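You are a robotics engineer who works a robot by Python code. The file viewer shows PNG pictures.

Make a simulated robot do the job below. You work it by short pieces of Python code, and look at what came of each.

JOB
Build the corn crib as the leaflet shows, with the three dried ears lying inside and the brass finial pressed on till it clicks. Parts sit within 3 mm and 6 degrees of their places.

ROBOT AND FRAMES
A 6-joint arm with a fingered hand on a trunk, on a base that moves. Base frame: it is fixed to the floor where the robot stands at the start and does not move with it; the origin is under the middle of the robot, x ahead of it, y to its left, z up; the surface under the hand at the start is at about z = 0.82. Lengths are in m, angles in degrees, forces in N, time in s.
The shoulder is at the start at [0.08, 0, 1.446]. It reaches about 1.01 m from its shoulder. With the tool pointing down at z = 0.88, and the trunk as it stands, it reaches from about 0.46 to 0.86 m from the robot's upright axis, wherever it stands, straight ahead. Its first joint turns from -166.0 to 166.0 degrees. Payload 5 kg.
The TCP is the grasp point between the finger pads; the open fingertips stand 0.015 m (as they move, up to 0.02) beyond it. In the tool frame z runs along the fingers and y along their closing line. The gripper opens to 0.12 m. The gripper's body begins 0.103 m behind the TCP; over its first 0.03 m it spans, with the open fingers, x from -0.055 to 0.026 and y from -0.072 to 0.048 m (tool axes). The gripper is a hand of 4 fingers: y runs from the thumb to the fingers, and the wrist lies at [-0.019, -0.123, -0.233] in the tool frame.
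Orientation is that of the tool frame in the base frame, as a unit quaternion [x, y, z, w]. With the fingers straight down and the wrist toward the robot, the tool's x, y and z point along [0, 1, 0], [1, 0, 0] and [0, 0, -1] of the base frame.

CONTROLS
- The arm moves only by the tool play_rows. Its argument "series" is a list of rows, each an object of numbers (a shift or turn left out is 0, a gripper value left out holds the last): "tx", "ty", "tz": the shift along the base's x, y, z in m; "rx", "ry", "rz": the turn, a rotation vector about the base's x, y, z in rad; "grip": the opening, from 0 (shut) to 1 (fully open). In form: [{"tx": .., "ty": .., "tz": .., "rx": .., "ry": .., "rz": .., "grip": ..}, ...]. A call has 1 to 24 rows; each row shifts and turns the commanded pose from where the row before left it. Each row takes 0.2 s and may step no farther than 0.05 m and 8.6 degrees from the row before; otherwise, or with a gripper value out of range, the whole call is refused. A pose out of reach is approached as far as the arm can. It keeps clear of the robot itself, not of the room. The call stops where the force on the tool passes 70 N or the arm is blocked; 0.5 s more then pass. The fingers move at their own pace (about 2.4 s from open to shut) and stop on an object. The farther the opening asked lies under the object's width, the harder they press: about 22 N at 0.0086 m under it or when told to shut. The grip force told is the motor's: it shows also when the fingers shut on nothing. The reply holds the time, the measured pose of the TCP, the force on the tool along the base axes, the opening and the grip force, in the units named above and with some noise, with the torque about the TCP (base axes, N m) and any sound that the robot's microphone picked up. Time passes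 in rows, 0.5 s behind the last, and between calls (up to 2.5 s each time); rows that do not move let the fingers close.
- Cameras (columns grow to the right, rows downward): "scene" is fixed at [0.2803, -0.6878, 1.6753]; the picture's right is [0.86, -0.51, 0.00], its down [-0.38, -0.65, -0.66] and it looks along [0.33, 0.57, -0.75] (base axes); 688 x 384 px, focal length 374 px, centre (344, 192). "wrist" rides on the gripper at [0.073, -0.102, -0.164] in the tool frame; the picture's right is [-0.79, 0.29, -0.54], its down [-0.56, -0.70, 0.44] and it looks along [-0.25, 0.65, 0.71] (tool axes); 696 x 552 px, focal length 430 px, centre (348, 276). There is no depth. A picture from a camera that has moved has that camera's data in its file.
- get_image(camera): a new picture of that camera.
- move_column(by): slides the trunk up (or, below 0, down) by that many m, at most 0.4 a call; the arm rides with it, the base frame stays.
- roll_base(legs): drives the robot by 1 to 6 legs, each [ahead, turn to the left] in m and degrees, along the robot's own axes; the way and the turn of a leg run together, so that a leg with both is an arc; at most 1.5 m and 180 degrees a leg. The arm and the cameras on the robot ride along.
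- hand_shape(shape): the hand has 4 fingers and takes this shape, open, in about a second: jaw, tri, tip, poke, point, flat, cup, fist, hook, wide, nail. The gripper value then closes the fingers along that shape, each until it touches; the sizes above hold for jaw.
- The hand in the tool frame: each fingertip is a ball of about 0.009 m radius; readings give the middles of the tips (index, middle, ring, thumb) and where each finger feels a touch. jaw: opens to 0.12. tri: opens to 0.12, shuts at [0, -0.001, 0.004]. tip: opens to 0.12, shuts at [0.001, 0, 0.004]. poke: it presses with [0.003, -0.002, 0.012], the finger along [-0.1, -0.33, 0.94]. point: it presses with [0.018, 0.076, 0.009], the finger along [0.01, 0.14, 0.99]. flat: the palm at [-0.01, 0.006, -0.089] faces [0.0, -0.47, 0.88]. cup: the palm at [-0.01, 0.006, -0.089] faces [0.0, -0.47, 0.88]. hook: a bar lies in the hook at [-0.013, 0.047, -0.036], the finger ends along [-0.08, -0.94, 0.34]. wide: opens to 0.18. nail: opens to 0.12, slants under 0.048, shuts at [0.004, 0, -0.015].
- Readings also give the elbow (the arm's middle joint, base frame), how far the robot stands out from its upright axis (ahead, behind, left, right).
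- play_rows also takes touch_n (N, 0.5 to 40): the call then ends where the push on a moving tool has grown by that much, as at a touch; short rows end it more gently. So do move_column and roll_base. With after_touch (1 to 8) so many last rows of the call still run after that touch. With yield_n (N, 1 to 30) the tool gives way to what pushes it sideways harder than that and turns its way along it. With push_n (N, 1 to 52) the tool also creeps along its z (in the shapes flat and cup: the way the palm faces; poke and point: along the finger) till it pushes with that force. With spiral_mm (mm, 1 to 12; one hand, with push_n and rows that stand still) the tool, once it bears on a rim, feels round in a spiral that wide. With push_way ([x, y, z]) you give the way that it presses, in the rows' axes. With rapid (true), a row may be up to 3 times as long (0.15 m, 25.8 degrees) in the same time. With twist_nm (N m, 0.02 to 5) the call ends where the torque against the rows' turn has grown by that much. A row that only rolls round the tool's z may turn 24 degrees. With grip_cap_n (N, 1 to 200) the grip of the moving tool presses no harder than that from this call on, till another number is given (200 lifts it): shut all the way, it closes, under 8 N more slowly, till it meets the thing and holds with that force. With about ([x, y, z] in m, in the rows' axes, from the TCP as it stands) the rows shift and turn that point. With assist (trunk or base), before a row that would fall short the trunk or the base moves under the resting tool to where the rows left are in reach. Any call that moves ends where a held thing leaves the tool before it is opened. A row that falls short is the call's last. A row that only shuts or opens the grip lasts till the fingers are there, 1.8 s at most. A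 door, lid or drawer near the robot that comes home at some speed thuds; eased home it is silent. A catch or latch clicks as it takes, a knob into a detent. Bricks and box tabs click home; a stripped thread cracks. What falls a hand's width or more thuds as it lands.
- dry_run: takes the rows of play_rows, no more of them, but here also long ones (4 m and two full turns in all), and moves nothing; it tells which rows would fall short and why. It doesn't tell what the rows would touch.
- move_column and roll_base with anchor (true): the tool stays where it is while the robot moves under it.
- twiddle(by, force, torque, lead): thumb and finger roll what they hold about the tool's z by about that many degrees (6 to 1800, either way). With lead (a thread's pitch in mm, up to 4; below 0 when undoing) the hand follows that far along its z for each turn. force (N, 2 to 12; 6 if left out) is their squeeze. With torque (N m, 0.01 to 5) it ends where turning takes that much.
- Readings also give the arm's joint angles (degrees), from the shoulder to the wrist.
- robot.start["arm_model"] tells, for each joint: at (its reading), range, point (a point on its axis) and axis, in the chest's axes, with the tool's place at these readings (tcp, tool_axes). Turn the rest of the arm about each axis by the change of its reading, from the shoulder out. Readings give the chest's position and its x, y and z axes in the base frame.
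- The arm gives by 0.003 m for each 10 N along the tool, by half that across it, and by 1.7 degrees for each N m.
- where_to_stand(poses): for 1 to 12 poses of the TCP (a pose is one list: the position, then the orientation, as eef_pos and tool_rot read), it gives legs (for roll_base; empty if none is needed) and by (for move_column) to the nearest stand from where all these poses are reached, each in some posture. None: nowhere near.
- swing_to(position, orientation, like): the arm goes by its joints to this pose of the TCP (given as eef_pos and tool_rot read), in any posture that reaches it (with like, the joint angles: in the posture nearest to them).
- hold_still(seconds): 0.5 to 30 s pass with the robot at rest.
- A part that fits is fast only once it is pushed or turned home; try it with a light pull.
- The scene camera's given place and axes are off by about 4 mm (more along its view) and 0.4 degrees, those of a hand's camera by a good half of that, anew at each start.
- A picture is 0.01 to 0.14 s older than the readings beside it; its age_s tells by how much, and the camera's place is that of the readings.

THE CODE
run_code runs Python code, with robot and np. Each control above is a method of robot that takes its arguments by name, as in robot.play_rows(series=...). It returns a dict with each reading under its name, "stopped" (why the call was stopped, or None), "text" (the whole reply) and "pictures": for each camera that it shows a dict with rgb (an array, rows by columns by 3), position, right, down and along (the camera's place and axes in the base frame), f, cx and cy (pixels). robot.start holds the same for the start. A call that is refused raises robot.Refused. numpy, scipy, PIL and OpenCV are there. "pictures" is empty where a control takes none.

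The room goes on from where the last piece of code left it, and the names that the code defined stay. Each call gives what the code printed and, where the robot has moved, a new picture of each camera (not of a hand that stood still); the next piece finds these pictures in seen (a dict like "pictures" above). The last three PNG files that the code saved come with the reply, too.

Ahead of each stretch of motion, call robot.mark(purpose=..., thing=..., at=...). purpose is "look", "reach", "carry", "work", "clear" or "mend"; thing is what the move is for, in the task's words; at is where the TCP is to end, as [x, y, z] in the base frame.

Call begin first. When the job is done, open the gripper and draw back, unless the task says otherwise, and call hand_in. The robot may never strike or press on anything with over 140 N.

Request:
begin()

```text
The code runs in /workdir/runs/start0.
t: 0.0
eef_pos: [0.6344, 0.3282, 1.0976]
tool_rot: [0.708, 0.707, 0.0, 0.0]
contact_force: [-0.6, -0.4, 0.0]
wrist_torque: [-0.02, 0.01, 0.03]
gripper_width: 0.1194
gripper_force: 0.0
shape: jaw
fingertips: [[0.0093, 0.0679, 0.0038], [-0.0132, 0.0694, 0.0057], [-0.0359, 0.0691, 0.0001], [-0.0004, -0.0689, 0.0021]]
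joint angles: [-35.5, 33.4, 0.0, 99.8, -20.8, -100.8, 25.5]
elbow: [0.2891, 0.1504, 1.1286]
trunk travel left (down, up): [-0.725, 0.115]
robot x, y, heading: [0.0035, -0.0015, 0.2]
stands out: [0.727, 0.296, 0.418, 0.338]
chest position: [0.0006, 0.0001, 1.4465]
chest axes: [[1.0, 0.0, -0.0001], [0.0, 1.0, -0.0001], [0.0001, 0.0001, 1.0]]
at 0 s; pictures: scene, wrist
```

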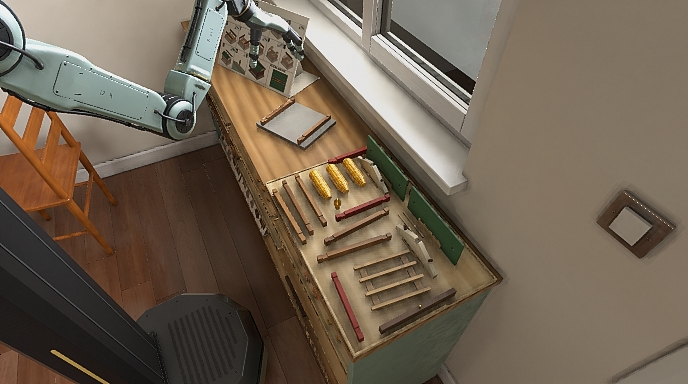

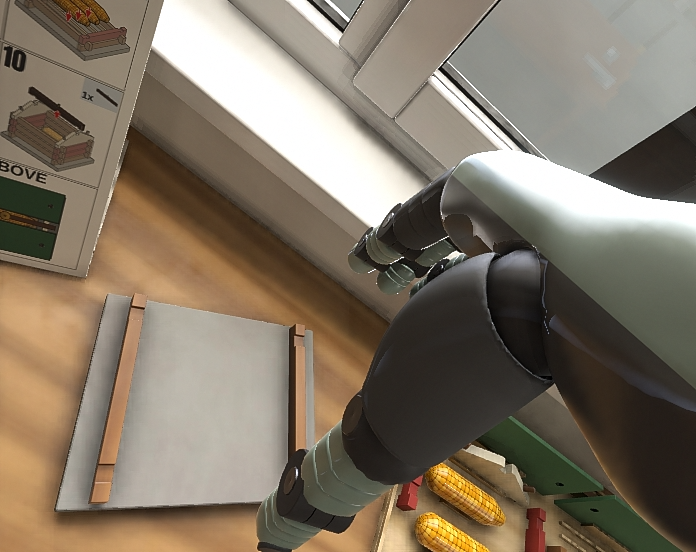

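```python
import numpy as np, cv2, json
from PIL import Image
s=robot.start
print({k:(v if k not in('pictures','text') else '...') for k,v in s.items()})
for c,p in s['pictures'].items():
    print(c,{k:(v if k!='rgb' else v.shape) for k,v in p.items()})
def save(rgb,name,box=None,k=1):
    im=Image.fromarray(np.asarray(rgb).astype('uint8'))
    if box: im=im.crop(box)
    if k!=1: im=im.resize((int(im.width*k),int(im.height*k)),Image.LANCZOS)
    im.save(name)
sc=s['pictures']['scene']['rgb']
save(sc,'a.png',(250,120,510,370),5)
save(sc,'b.png',(190,0,360,160),7)
```

```text
{'stopped': None, 'text': '...', 't': 0.0, 'eef_pos': [0.6344, 0.3282, 1.0976], 'tool_rot': [0.708, 0.707, 0.0, 0.0], 'contact_force': [-0.6, -0.4, 0.0], 'wrist_torque': [-0.02, 0.01, 0.03], 'gripper_width': 0.1194, 'gripper_force': 0.0, 'shape': 'jaw', 'fingertips': [[0.0093, 0.0679, 0.0038], [-0.0132, 0.0694, 0.0057], [-0.0359, 0.0691, 0.0001], [-0.0004, -0.0689, 0.0021]], 'joint angles': [-35.5, 33.4, 0.0, 99.8, -20.8, -100.8, 25.5], 'elbow': [0.2891, 0.1504, 1.1286], 'trunk travel left (down, up)': [-0.725, 0.115], 'robot x, y, heading': [0.0035, -0.0015, 0.2], 'stands out': [0.727, 0.296, 0.418, 0.338], 'chest position': [0.0006, 0.0001, 1.4465], 'chest axes': [[1.0, 0.0, -0.0001], [0.0, 1.0, -0.0001], [0.0001, 0.0001, 1.0]], 'pictures': '...', 'arm_model': {'at': [-35.45, 33.36, 0.0, 99.76, -20.8, -100.84, 25.54], 'range': [[-164.0, 164.0], [-66.0, 124.0], [0.0, 0.0], [2.0, 147.0], [-164.0, 164.0], [-115.0, 115.0], [-172.0, 172.0]], 'point': [[0.0799, -0.0002, 0.1051], [0.0799, -0.0002, 0.0001], [0.1346, 0.0388, -0.1019], [0.2886, 0.1485, -0.3187], [0.3748, 0.2099, -0.2726], [0.5122, 0.3077, -0.1146], [0.5543, 0.3077, -0.1705]], 'axis': [[0.0001, 0.0001, -1.0], [0.58, -0.8146, 0.0], [0.0, 0.0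, 0.0], [0.58, -0.8146, 0.0], [0.5946, 0.4233, 0.6836], [0.3445, -0.9023, 0.2591], [0.6017, 0.0004, -0.7987]], 'slides': [False, False, False, False, False, False, False], 'tcp': [0.6351, 0.3272, -0.3476], 'tool_axes': [[-0.0001, 1.0, 0.0004], [1.0, 0.0001, -0.0001], [-0.0001, 0.0004, -1.0]]}}
scene {'position': array([ 0.2803, -0.6878,  1.6753]), 'right': array([ 0.8629, -0.5055,  0.    ]), 'down': array([-0.3788, -0.6466, -0.6622]), 'along': array([ 0.3347,  0.5714, -0.7493]), 'f': 373.9, 'cx': 344.0, 'cy': 192.0, 'age_s': 0.038, 'rgb': (384, 688, 3)}
wrist {'position': array([0.533 , 0.4024, 1.2613]), 'right': array([ 0.2892, -0.7891,  0.542 ]), 'down': array([-0.7006, -0.5603, -0.4419]), 'along': array([ 0.6524, -0.2519, -0.7148]), 'f': 429.7, 'cx': 348.0, 'cy': 276.0, 'age_s': 0.035, 'rgb': (552, 696, 3)}
at 0 s; pictures: a.png, b.png
```

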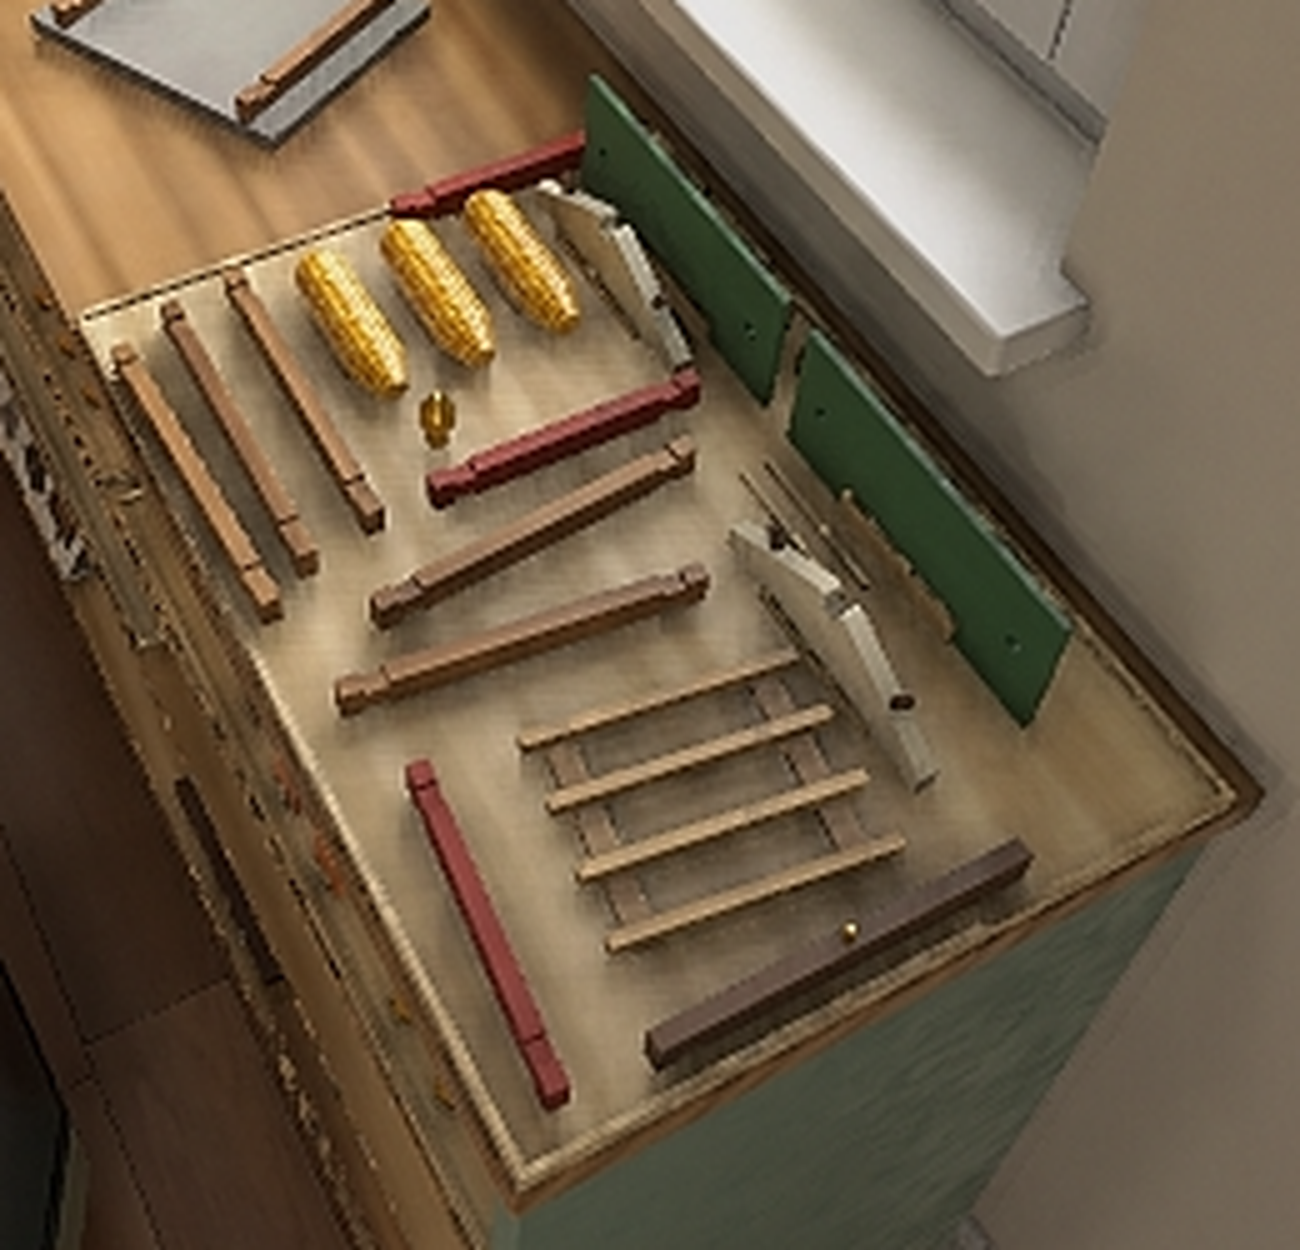

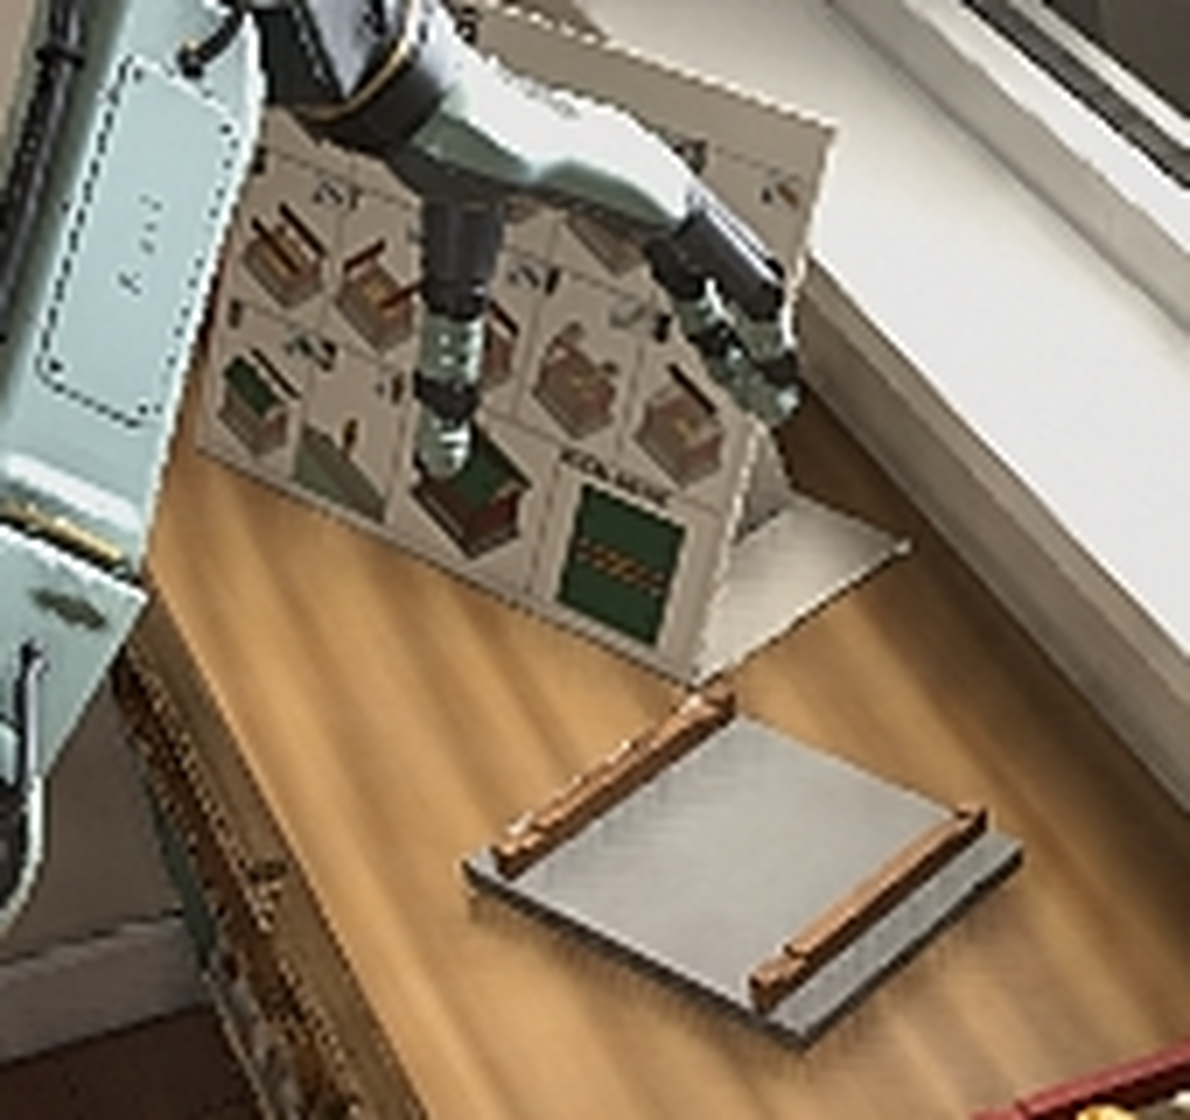

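```python
from scipy.spatial.transform import Rotation as Rot
def ray(p,u,v):
    d=p['along']+p['right']*(u-p['cx'])/p['f']+p['down']*(v-p['cy'])/p['f']
    return np.array(p['position']),d/np.linalg.norm(d)
def bp(p,u,v,z):
    o,d=ray(p,u,v); return o+d*(z-o[2])/d[2]
def proj(p,X):
    X=np.asarray(X,float)-p['position']
    w=X@p['along']
    return np.stack([p['cx']+p['f']*(X@p['right'])/w,p['cy']+p['f']*(X@p['down'])/w],-1)
def tri(obs):
    A=np.zeros((3,3));b=np.zeros(3)
    for p,u,v in obs:
        o,d=ray(p,u,v);M=np.eye(3)-np.outer(d,d);A+=M;b+=M@o
    X=np.linalg.solve(A,b)
    return X,[np.round(proj(p,X)-[u,v],1) for p,u,v in obs]
np.set_printoptions(precision=4,suppress=True,linewidth=150)
S0=s['pictures']['scene'];W0=s['pictures']['wrist']
for n,(u,v) in dict(lbl=(190+197/7,447/7),lbr=(190+695/7,685/7),sl1=(190+465/7,865/7),sl2=(190+803/7,1035/7),sl3=(190+1022/7,850/7),tr1=(250+80/5,120+320/5),tr2=(250+522/5,120+1180/5),tr3=(250+1235/5,120+795/5)).items():
    print(n,bp(S0,u,v,0.82))
print(tri([(S0,190+695/7,685/7),(W0,86,277)]))
print(tri([(S0,190+465/7,865/7),(W0,57,509)]))
print(tri([(S0,190+1022/7,850/7),(W0,313,331)]))
save(W0['rgb'],'a.png',(0,0,200,300),4)
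save(W0['rgb'],'b.png',(40,280,340,530),4)
save(W0['rgb'],'c.png',(370,400,696,552),4)
```

```text
lbl [0.5653 0.8893 0.82  ]
lbr [0.7263 0.4987 0.82  ]
sl1 [0.5553 0.4126 0.82  ]
sl2 [0.6483 0.2054 0.82  ]
sl3 [0.8115 0.277  0.82  ]
tr1 [0.4697 0.1158 0.82  ]
tr2 [ 0.4387 -0.4626  0.82  ]
tr3 [ 0.848  -0.4851  0.82  ]
(array([0.729 , 0.4981, 0.8216]), [array([ 0.6, -0.5]), array([-2.3,  2.5])])
(array([0.5546, 0.3961, 0.8325]), [array([ 0.9, -0.3]), array([-4.1,  4.2])])
(array([0.8103, 0.2667, 0.8322]), [array([ 1. , -1.1]), array([-2.3,  3.8])])
at 0 s; pictures: a.png, b.png, c.png
```

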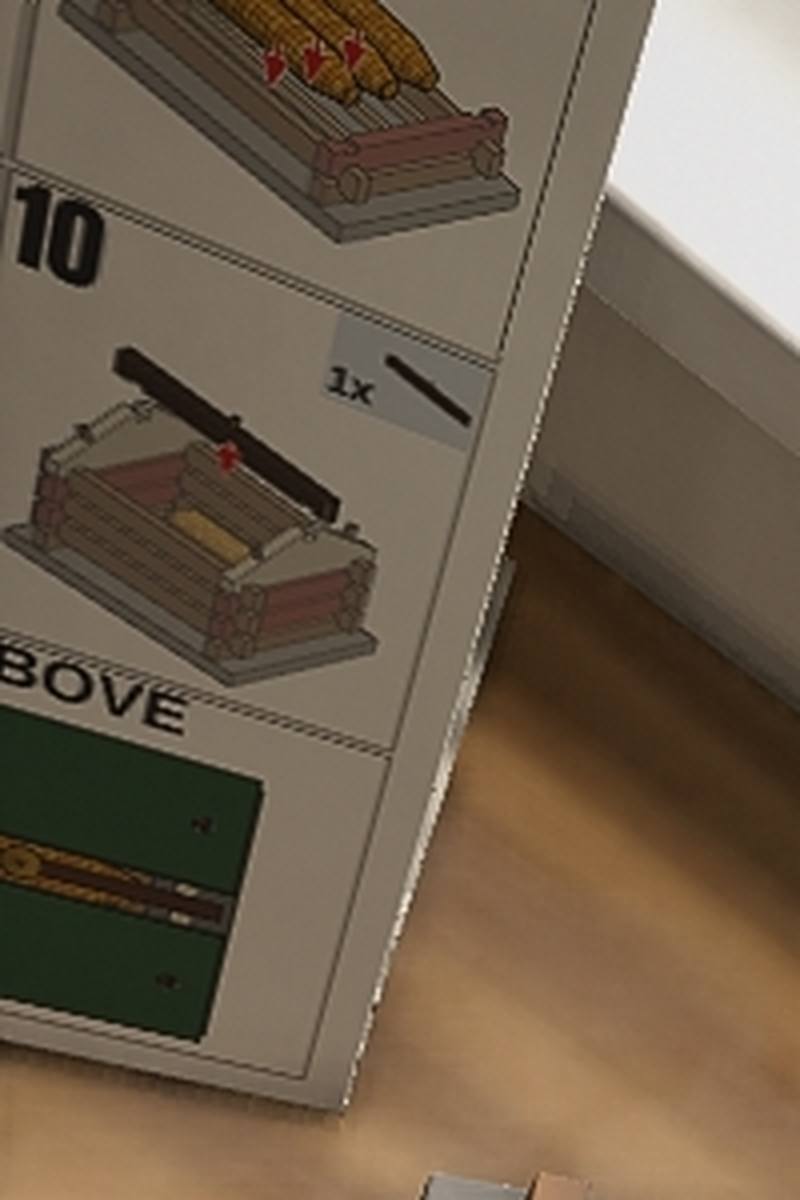

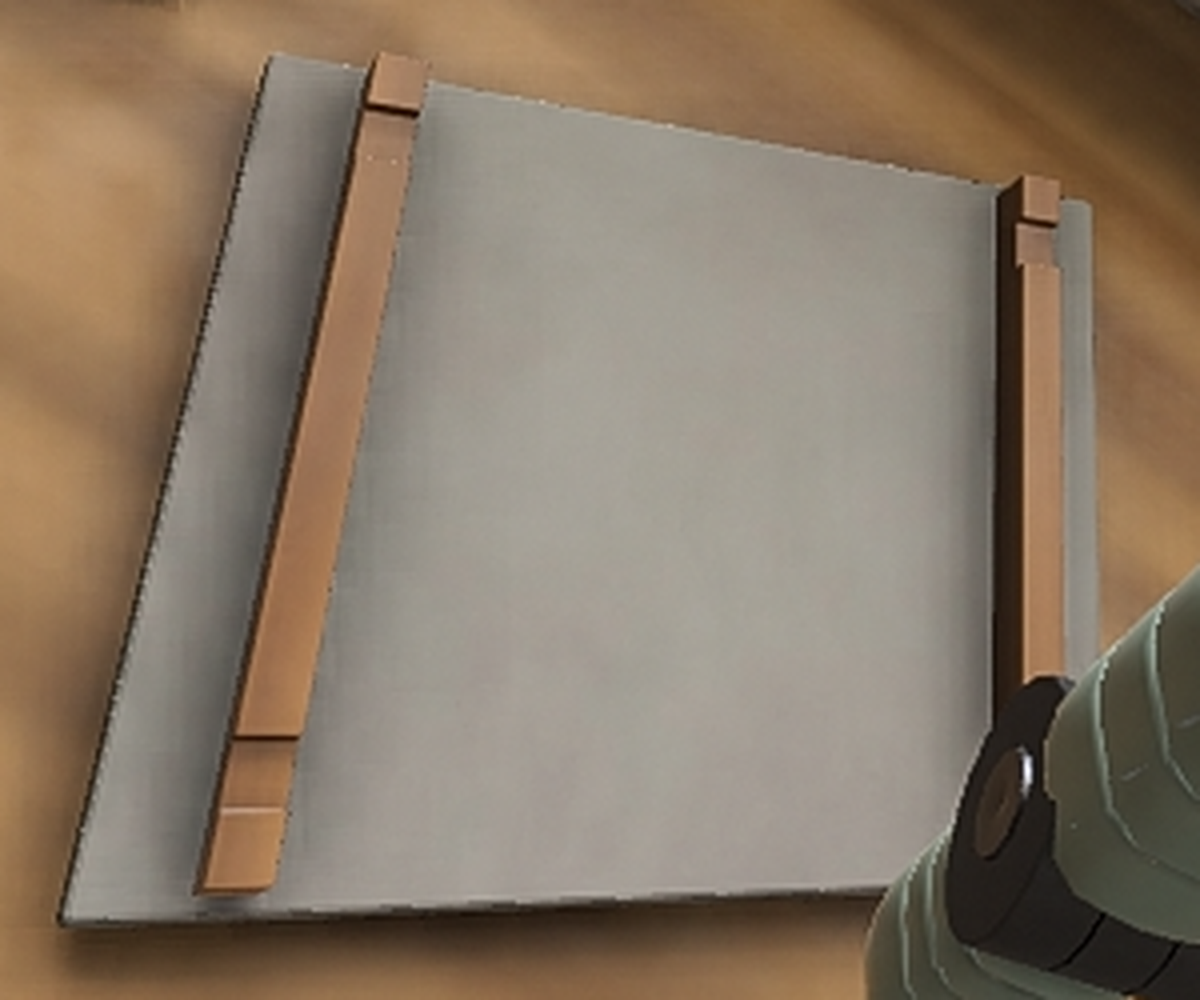

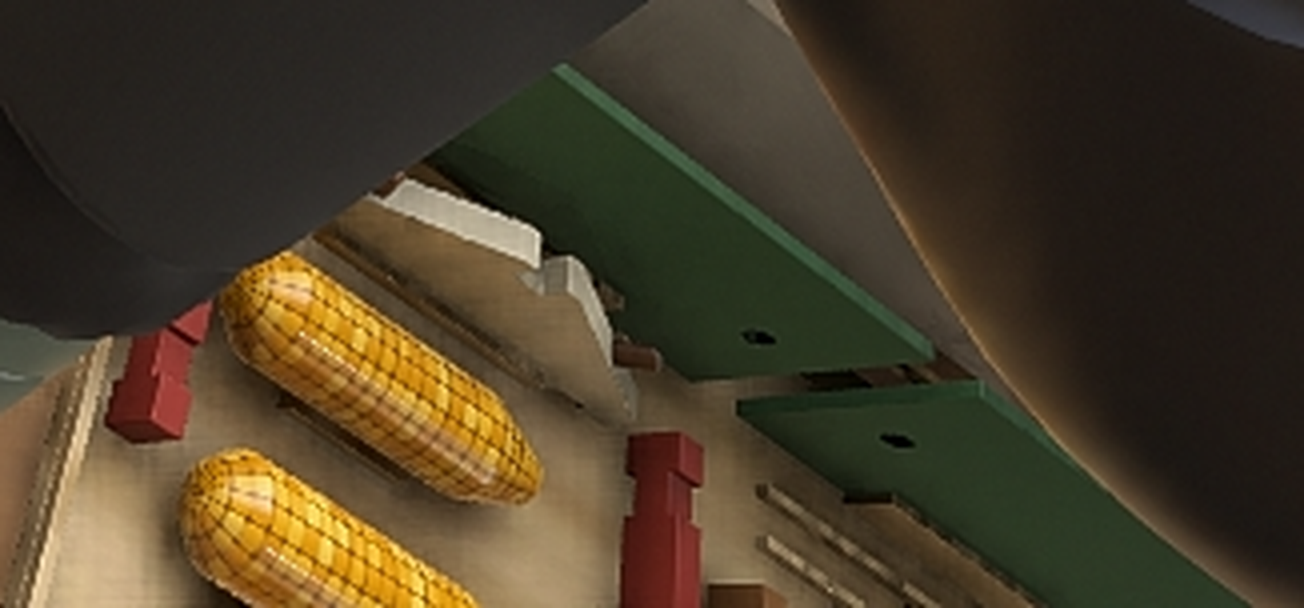

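```python
from scipy.optimize import least_squares, minimize
o1,d1=ray(W0,86,277);o2,d2=ray(W0,164,0);n=np.cross(d1,d2)
o,d=ray(S0,309.3,18.3);t=((o1-o)@n)/(d@n);LTR=o+t*d;print(LTR)
LBR=np.array([0.728,0.498,0.82]);LBL=np.array([0.5653,0.8893,0.82]);LTL=LBL+LTR-LBR
print(LTL,np.linalg.norm(LTR-LBR),(LTR-LBR)@(LBL-LBR),proj(S0,LTL))
AM=s['arm_model'];JI=[0,1,3,4,5,6]
Q0=np.array(AM['at'])[JI];PT=np.array(AM['point'])[JI];AX=np.array(AM['axis'])[JI];AX/=np.linalg.norm(AX,axis=1)[:,None];RG=np.array(AM['range'])[JI]
TCP0=np.array(AM['tcp']);TR0=np.array(AM['tool_axes']).T
def fk(q,chest=np.array([0.0006,0.0001,1.4465]),Rc=np.eye(3),full=False):
    R=np.eye(3);t=np.zeros(3);pts=[]
    for i in range(6):
        pts.append(R@PT[i]+t)
        Ri=Rot.from_rotvec(AX[i]*np.radians(q[i]-Q0[i])).as_matrix()
        t=R@(PT[i]-Ri@PT[i])+t;R=R@Ri
    p=Rc@(R@TCP0+t)+chest;RR=Rc@R@TR0
    if full: return p,RR,[Rc@x+chest for x in pts]
    return p,RR
def ik(p,R,q0,chest=np.array([0.0006,0.0001,1.4465]),Rc=np.eye(3)):
    def f(q):
        a,b=fk(q,chest,Rc);return np.r_[(a-p),0.3*Rot.from_matrix(b@R.T).as_rotvec()]
    r=least_squares(f,np.clip(q0,RG[:,0]+.1,RG[:,1]-.1),bounds=(RG[:,0],RG[:,1]))
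    return r.x,np.linalg.norm(r.fun)
Rt0=Rot.from_quat(s['tool_rot']).as_matrix();pt0=np.array(s['eef_pos'])
CAMp=Rt0.T@(W0['position']-pt0);CAMR=Rt0.T@np.stack([W0['right'],W0['down'],W0['along']],1)
print(CAMp,CAMR)
def cam_at(p,R):
    C=R@CAMR;return dict(position=p+R@CAMp,right=C[:,0],down=C[:,1],along=C[:,2],f=429.7,cx=348.,cy=276.)
mask=np.full((552,696),255,np.uint8)
cv2.fillPoly(mask,[np.array([(255,552),(257,510),(290,452),(340,415),(365,365),(410,300),(378,290),(346,255),(380,215),(450,170),(480,148),(530,150),(600,188),(696,196),(696,552)])],0)
mk=np.pad(mask,300);from scipy.ndimage import distance_transform_edt as edt, map_coordinates
SD=edt(mk>0)-edt(mk==0)
def sd(uv): return map_coordinates(SD,[uv[:,1]+300,uv[:,0]+300],order=1,mode='nearest')
g=np.array([LBL+(LBR-LBL)*a+(LTL-LBL)*b for a in np.linspace(0.02,.98,9) for b in np.linspace(0.02,0.9,7)])
def area(c):
    uv=proj(c,np.array([LBL,LBR,LTR,LTL]));return cv2.contourArea(uv.astype('float32'))
def cost(q):
    p,R,pts=fk(q,full=True);c=cam_at(p,R)
    if ((g-c['position'])@c['along']).min()<0.05: return 1e3
    uv=proj(c,g)
    nl=np.cross(LBR-LBL,LTL-LBL);nl/=np.linalg.norm(nl)
    dist=(p-LBL)@nl
    return -np.sqrt(area(c))/100+0.02*np.sum(np.maximum(0,5-sd(uv)))+0.00004*np.sum((q-Q0)**2)+50*max(0,0.15-dist)+50*max(0,1.0-p[2])+np.sum(np.maximum(0,RG[:,0]+8-q)+np.maximum(0,q-RG[:,1]+8))
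rng=np.random.default_rng(0);res=[]
for k in range(25):
    r=minimize(cost,Q0+rng.normal(0,25,6),method='Nelder-Mead',options=dict(maxfev=1500));res.append((r.fun,r.x))
res.sort(key=lambda x:x[0])
for f_,q in res[:6]:
    p,R=fk(q);c=cam_at(p,R);print(round(f_,2),q.round(0),p,np.degrees(Rot.from_matrix(R@Rt0.T).as_rotvec()).round(0),proj(c,np.array([LBL,LBR,LTR,LTL])).round(0).tolist())
```

```text
[0.861  0.5512 1.0796]
[0.6983 0.9425 1.0796] 0.29654939591636237 -0.0008237220492673811 [229.8418  -9.5247]
[ 0.0741 -0.1015 -0.1637] [[-0.7887 -0.5613 -0.251 ]
 [ 0.2903 -0.6998  0.6528]
 [-0.542   0.4419  0.7148]]
-3.4 [-48.  17.  91.   3. -54. 134.] [0.545  0.5603 1.0175] [ 82.  31. -57.] [[309.0, 438.0], [386.0, 78.0], [-62.0, -27.0], [23.0, 485.0]]
-3.12 [ -45.   29.  112.   -7. -101.   36.] [0.5146 0.4527 1.1324] [18.  3. 11.] [[-3.0, 247.0], [332.0, 329.0], [407.0, 102.0], [-5.0, -33.0]]
-2.94 [ -47.   37.  107.  -10. -107.   35.] [0.5249 0.4726 1.18  ] [15.  3. 11.] [[-4.0, 269.0], [322.0, 351.0], [399.0, 145.0], [2.0, 6.0]]
-2.92 [-37.  55.  72.   8. -89.   9.] [0.6683 0.5105 1.1961] [11.  4. 34.] [[-3.0, 266.0], [273.0, 474.0], [425.0, 289.0], [79.0, 37.0]]
-2.92 [-75.  30.  93. -53. -80.  14.] [0.4383 0.5751 1.1176] [-23. -31.  36.] [[-8.0, 115.0], [197.0, 452.0], [393.0, 338.0], [270.0, 30.0]]
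-2.88 [ -55.   33.  113.  -21. -107.   38.] [0.4766 0.4854 1.1787] [15. -3.  8.] [[-4.0, 276.0], [322.0, 348.0], [394.0, 151.0], [19.0, 17.0]]
at 0 s; pictures: none, as the robot has not moved
```

```python
from scipy.spatial.transform import Slerp
ST=dict(p=pt0.copy(),R=Rt0.copy(),r=s,grip=1.0)
LOG=[];PICS={}
def upd(r,show=True):
    ST['r']=r;LOG.append({k:v for k,v in r.items() if k!='pictures'})
    if show: print(brief(r))
    return r
def meas(r=None):
    r=r or ST['r'];return np.array(r['eef_pos']),Rot.from_quat(r['tool_rot']).as_matrix()
def brief(r):
    ex=[l for l in r['text'].split('\n') if not l.split(':')[0] in ('t','eef_pos','tool_rot','contact_force','wrist_torque','gripper_width','gripper_force','shape','fingertips','joint angles','elbow','trunk travel left (down, up)','robot x, y, heading','stands out','chest position','chest axes')]
    return f"t={r['t']} p={r['eef_pos']} F={r['contact_force']} T={r['wrist_torque']} w={r['gripper_width']} gf={r['gripper_force']} q={r['joint angles']} stop={r['stopped']} | "+' ; '.join(ex)
def plan(wps,p0=None,R0=None,v=0.04,w=7.5,ease=True,rnd=0.0):
    """wps: list of (p,R or None). returns list of (p,R) poses, one per row"""
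    p0=ST['p'] if p0 is None else p0;R0=ST['R'] if R0 is None else R0
    P=[np.array(p0,float)];Rs=[R0]
    for p,R in wps:
        P.append(np.array(p,float));Rs.append(Rs[-1] if R is None else R)
    L=[max(np.linalg.norm(P[i+1]-P[i])/v,np.degrees(Rot.from_matrix(Rs[i+1]@Rs[i].T).magnitude())/w,1e-6) for i in range(len(wps))]
    cum=np.r_[0,np.cumsum(L)];T=cum[-1]
    if ease and T>1.5:
        n=int(np.ceil(T+1.0-1e-6));wt=np.ones(n);wt[0]=wt[-1]=0.5
    else:
        n=max(1,int(np.ceil(T-1e-6)));wt=np.ones(n)
    ss=np.cumsum(wt)/wt.sum()*T
    sl=Slerp(cum,Rot.from_matrix(Rs));P=np.array(P)
    return [(np.array([np.interp(x,cum,P[:,k]) for k in range(3)]),sl(min(x,T)).as_matrix()) for x in ss]
def torows(poses,p0=None,R0=None,grip=None):
    p=ST['p'] if p0 is None else p0;R=ST['R'] if R0 is None else R0
    rows=[]
    for i,(a,b) in enumerate(poses):
        d=a-p;rv=Rot.from_matrix(b@R.T).as_rotvec()
        row=dict(tx=float(d[0]),ty=float(d[1]),tz=float(d[2]),rx=float(rv[0]),ry=float(rv[1]),rz=float(rv[2]))
        if grip is not None:
            gi=grip[i] if hasattr(grip,'__len__') else grip
            if gi is not None: row['grip']=float(gi)
        rows.append(row);p,R=a,b
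    return rows
def play(poses,grip=None,show=True,**kw):
    rows=torows(poses,grip=grip);r=None
    n=len(rows);nc=int(np.ceil(n/24));sz=int(np.ceil(n/nc))
    for i in range(0,n,sz):
        r=robot.play_rows(series=rows[i:i+sz],**kw);upd(r,show)
        if r['stopped']:
            ST['p'],ST['R']=meas(r);return r
        ST['p'],ST['R']=poses[min(i+sz,n)-1]
    return r
def go(wps,grip=None,v=0.04,w=7.5,ease=True,**kw):
    return play(plan(wps,v=v,w=w,ease=ease),grip=grip,**kw)
def dry(wps,**k):
    r=robot.dry_run(series=torows(plan(wps,**k))[:24]);print(r['text'] if isinstance(r,dict) else r)
def pic(cam,name=None,n=1):
    ps=[robot.get_image(camera=cam)['pictures'][cam] for _ in range(n)]
    p=dict(ps[-1])
    if n>1:
        p['rgb']=np.mean([x['rgb'].astype(float) for x in ps],0)
        for k in('position','right','down','along'): p[k]=np.mean([x[k] for x in ps],0)
    if name: PICS[name]=p
    return p
PICS['S0']=pic('scene',n=8);PICS['W0']=pic('wrist',n=8)
print(PICS['W0']['position'],W0['position'])
p,R=fk(res[1][1]);print(p)
dry([(p,R)])
robot.mark(purpose='look',thing='leaflet',at=p.tolist())
r=go([(p,R)])
W=pic('wrist','W1',8);Sx=pic('scene','S1',8)
save(W['rgb'],'a.png',(0,0,420,340),4)
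```

```text
[0.533  0.4024 1.2613] [0.533  0.4024 1.2613]
[0.5146 0.4527 1.1324]
every row is in reach
fingertips at the last pose, as now bent (base frame): [[0.58, 0.474, 1.131], [0.585, 0.454, 1.123], [0.59, 0.432, 1.121], [0.447, 0.439, 1.132]]
t=1.7 p=[0.5136, 0.4535, 1.1343] F=[-0.8, 0.2, -0.3] T=[0.03, -0.01, 0.0] w=0.1198 gf=0.1 q=[-45.6, 29.3, 0.0, 111.9, -7.6, -101.5, 36.1] stop=None | joints allow a turn about the tool's z of: [30.0, -130.0]
at 2 s; pictures: scene, wrist, a.png
```

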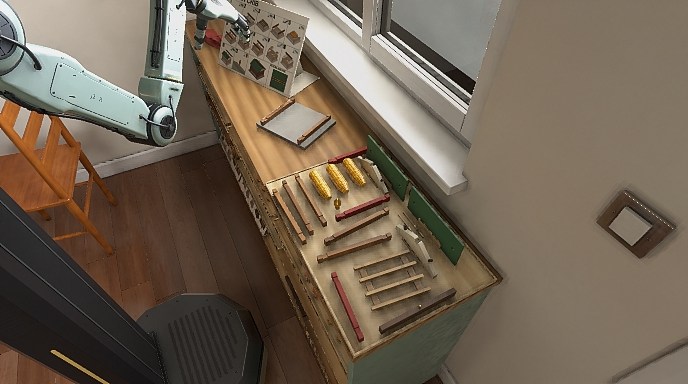

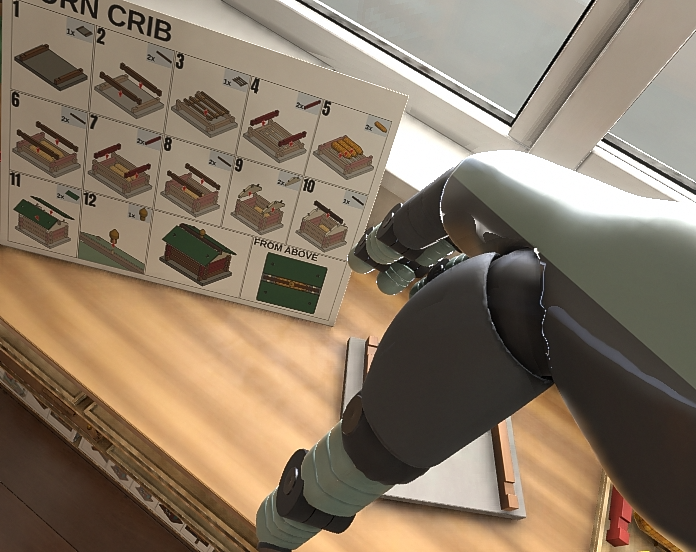

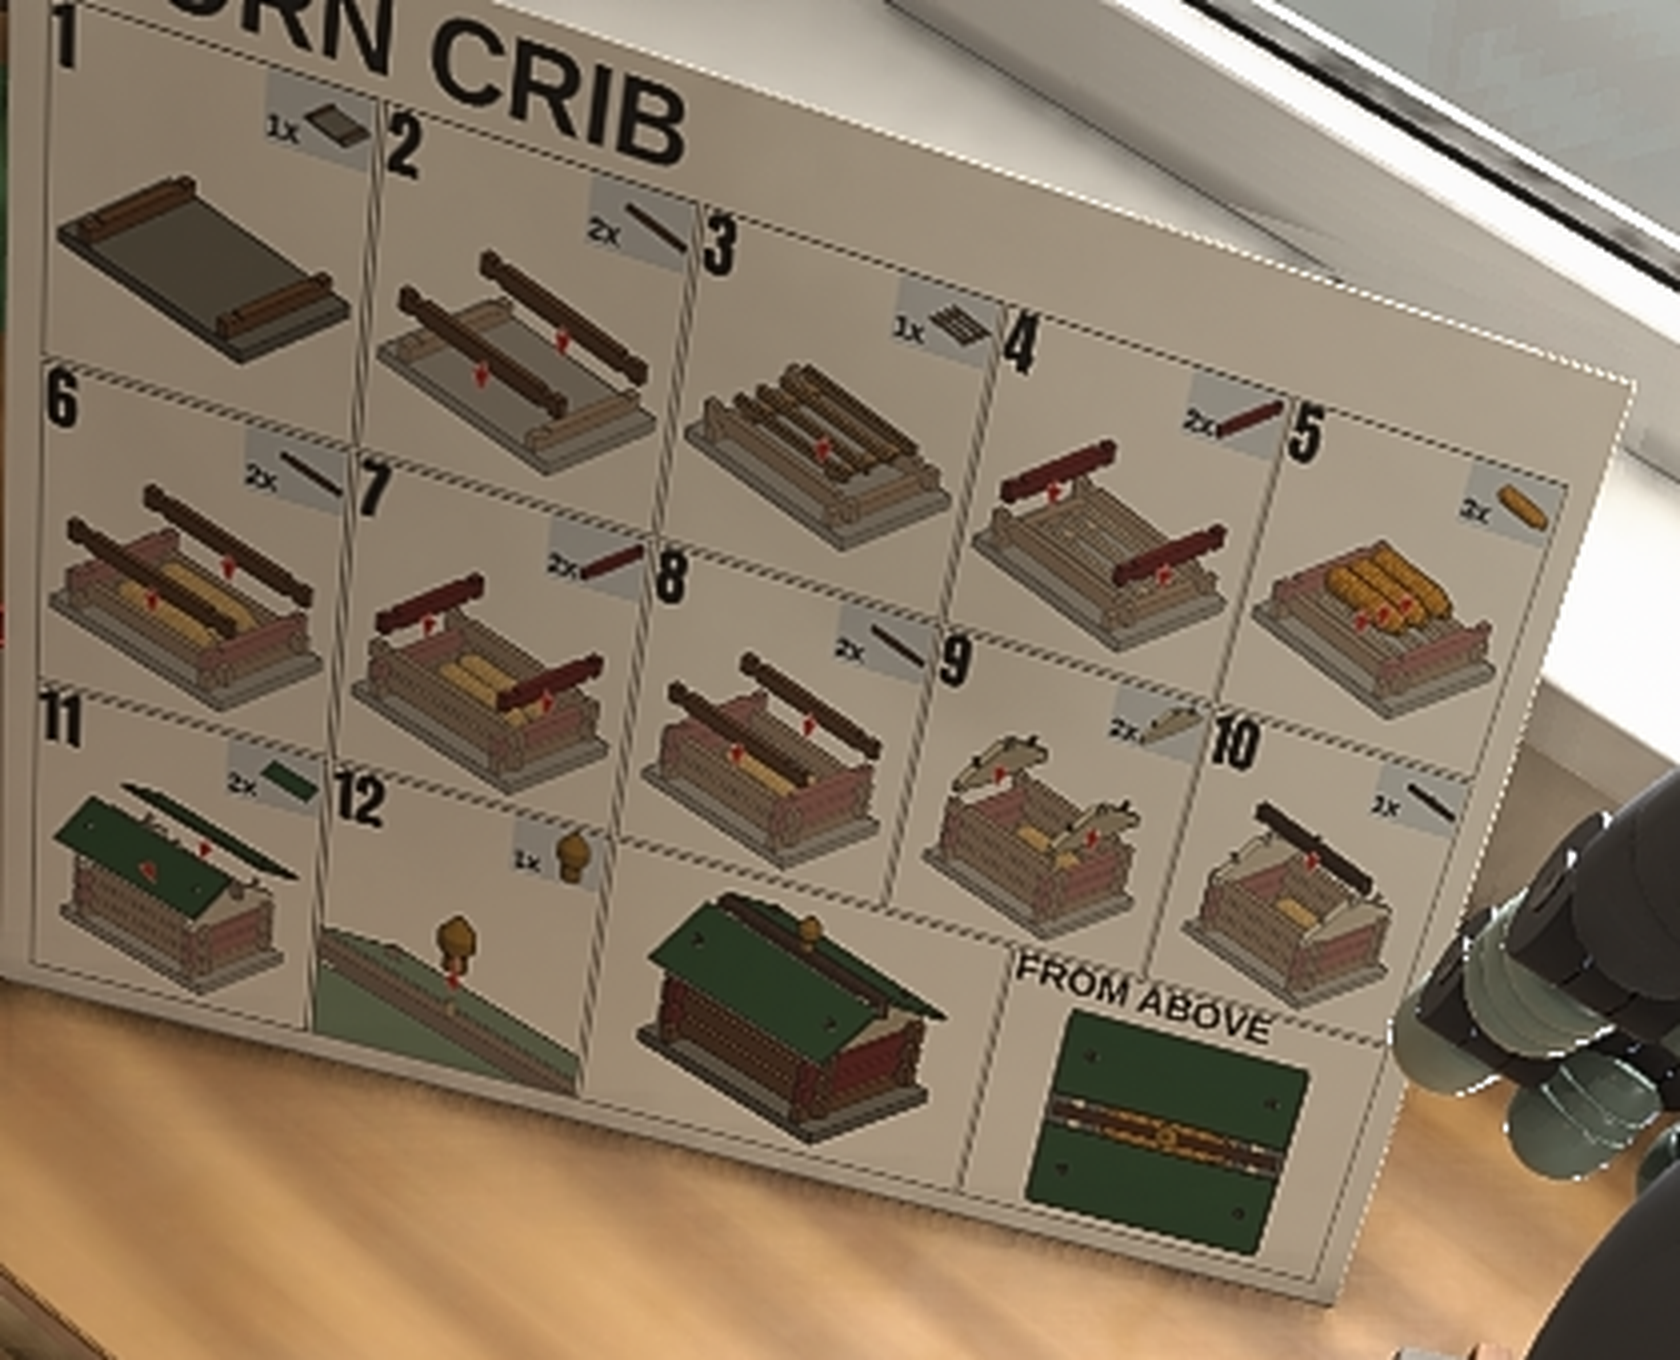

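```python
save(Sx['rgb'],'a.png',(170,0,330,110),8)
save(Sx['rgb'],'b.png',(320,125,480,285),8)
def rect(p,C,w,h,name,gain=1.0):
    uv=proj(p,np.array(C)).astype('float32')
    H=cv2.getPerspectiveTransform(uv,np.float32([[0,0],[w,0],[w,h],[0,h]]))
    im=cv2.warpPerspective(p['rgb'].astype('float32'),H,(w,h),flags=cv2.INTER_CUBIC)
    Image.fromarray(np.clip(im*gain,0,255).astype('uint8')).save(name)
rect(W,[LTL,LTR,LBR,LBL],1900,1330,'c.png',1.6)
```

```text
at 2 s; pictures: a.png, b.png, c.png
```

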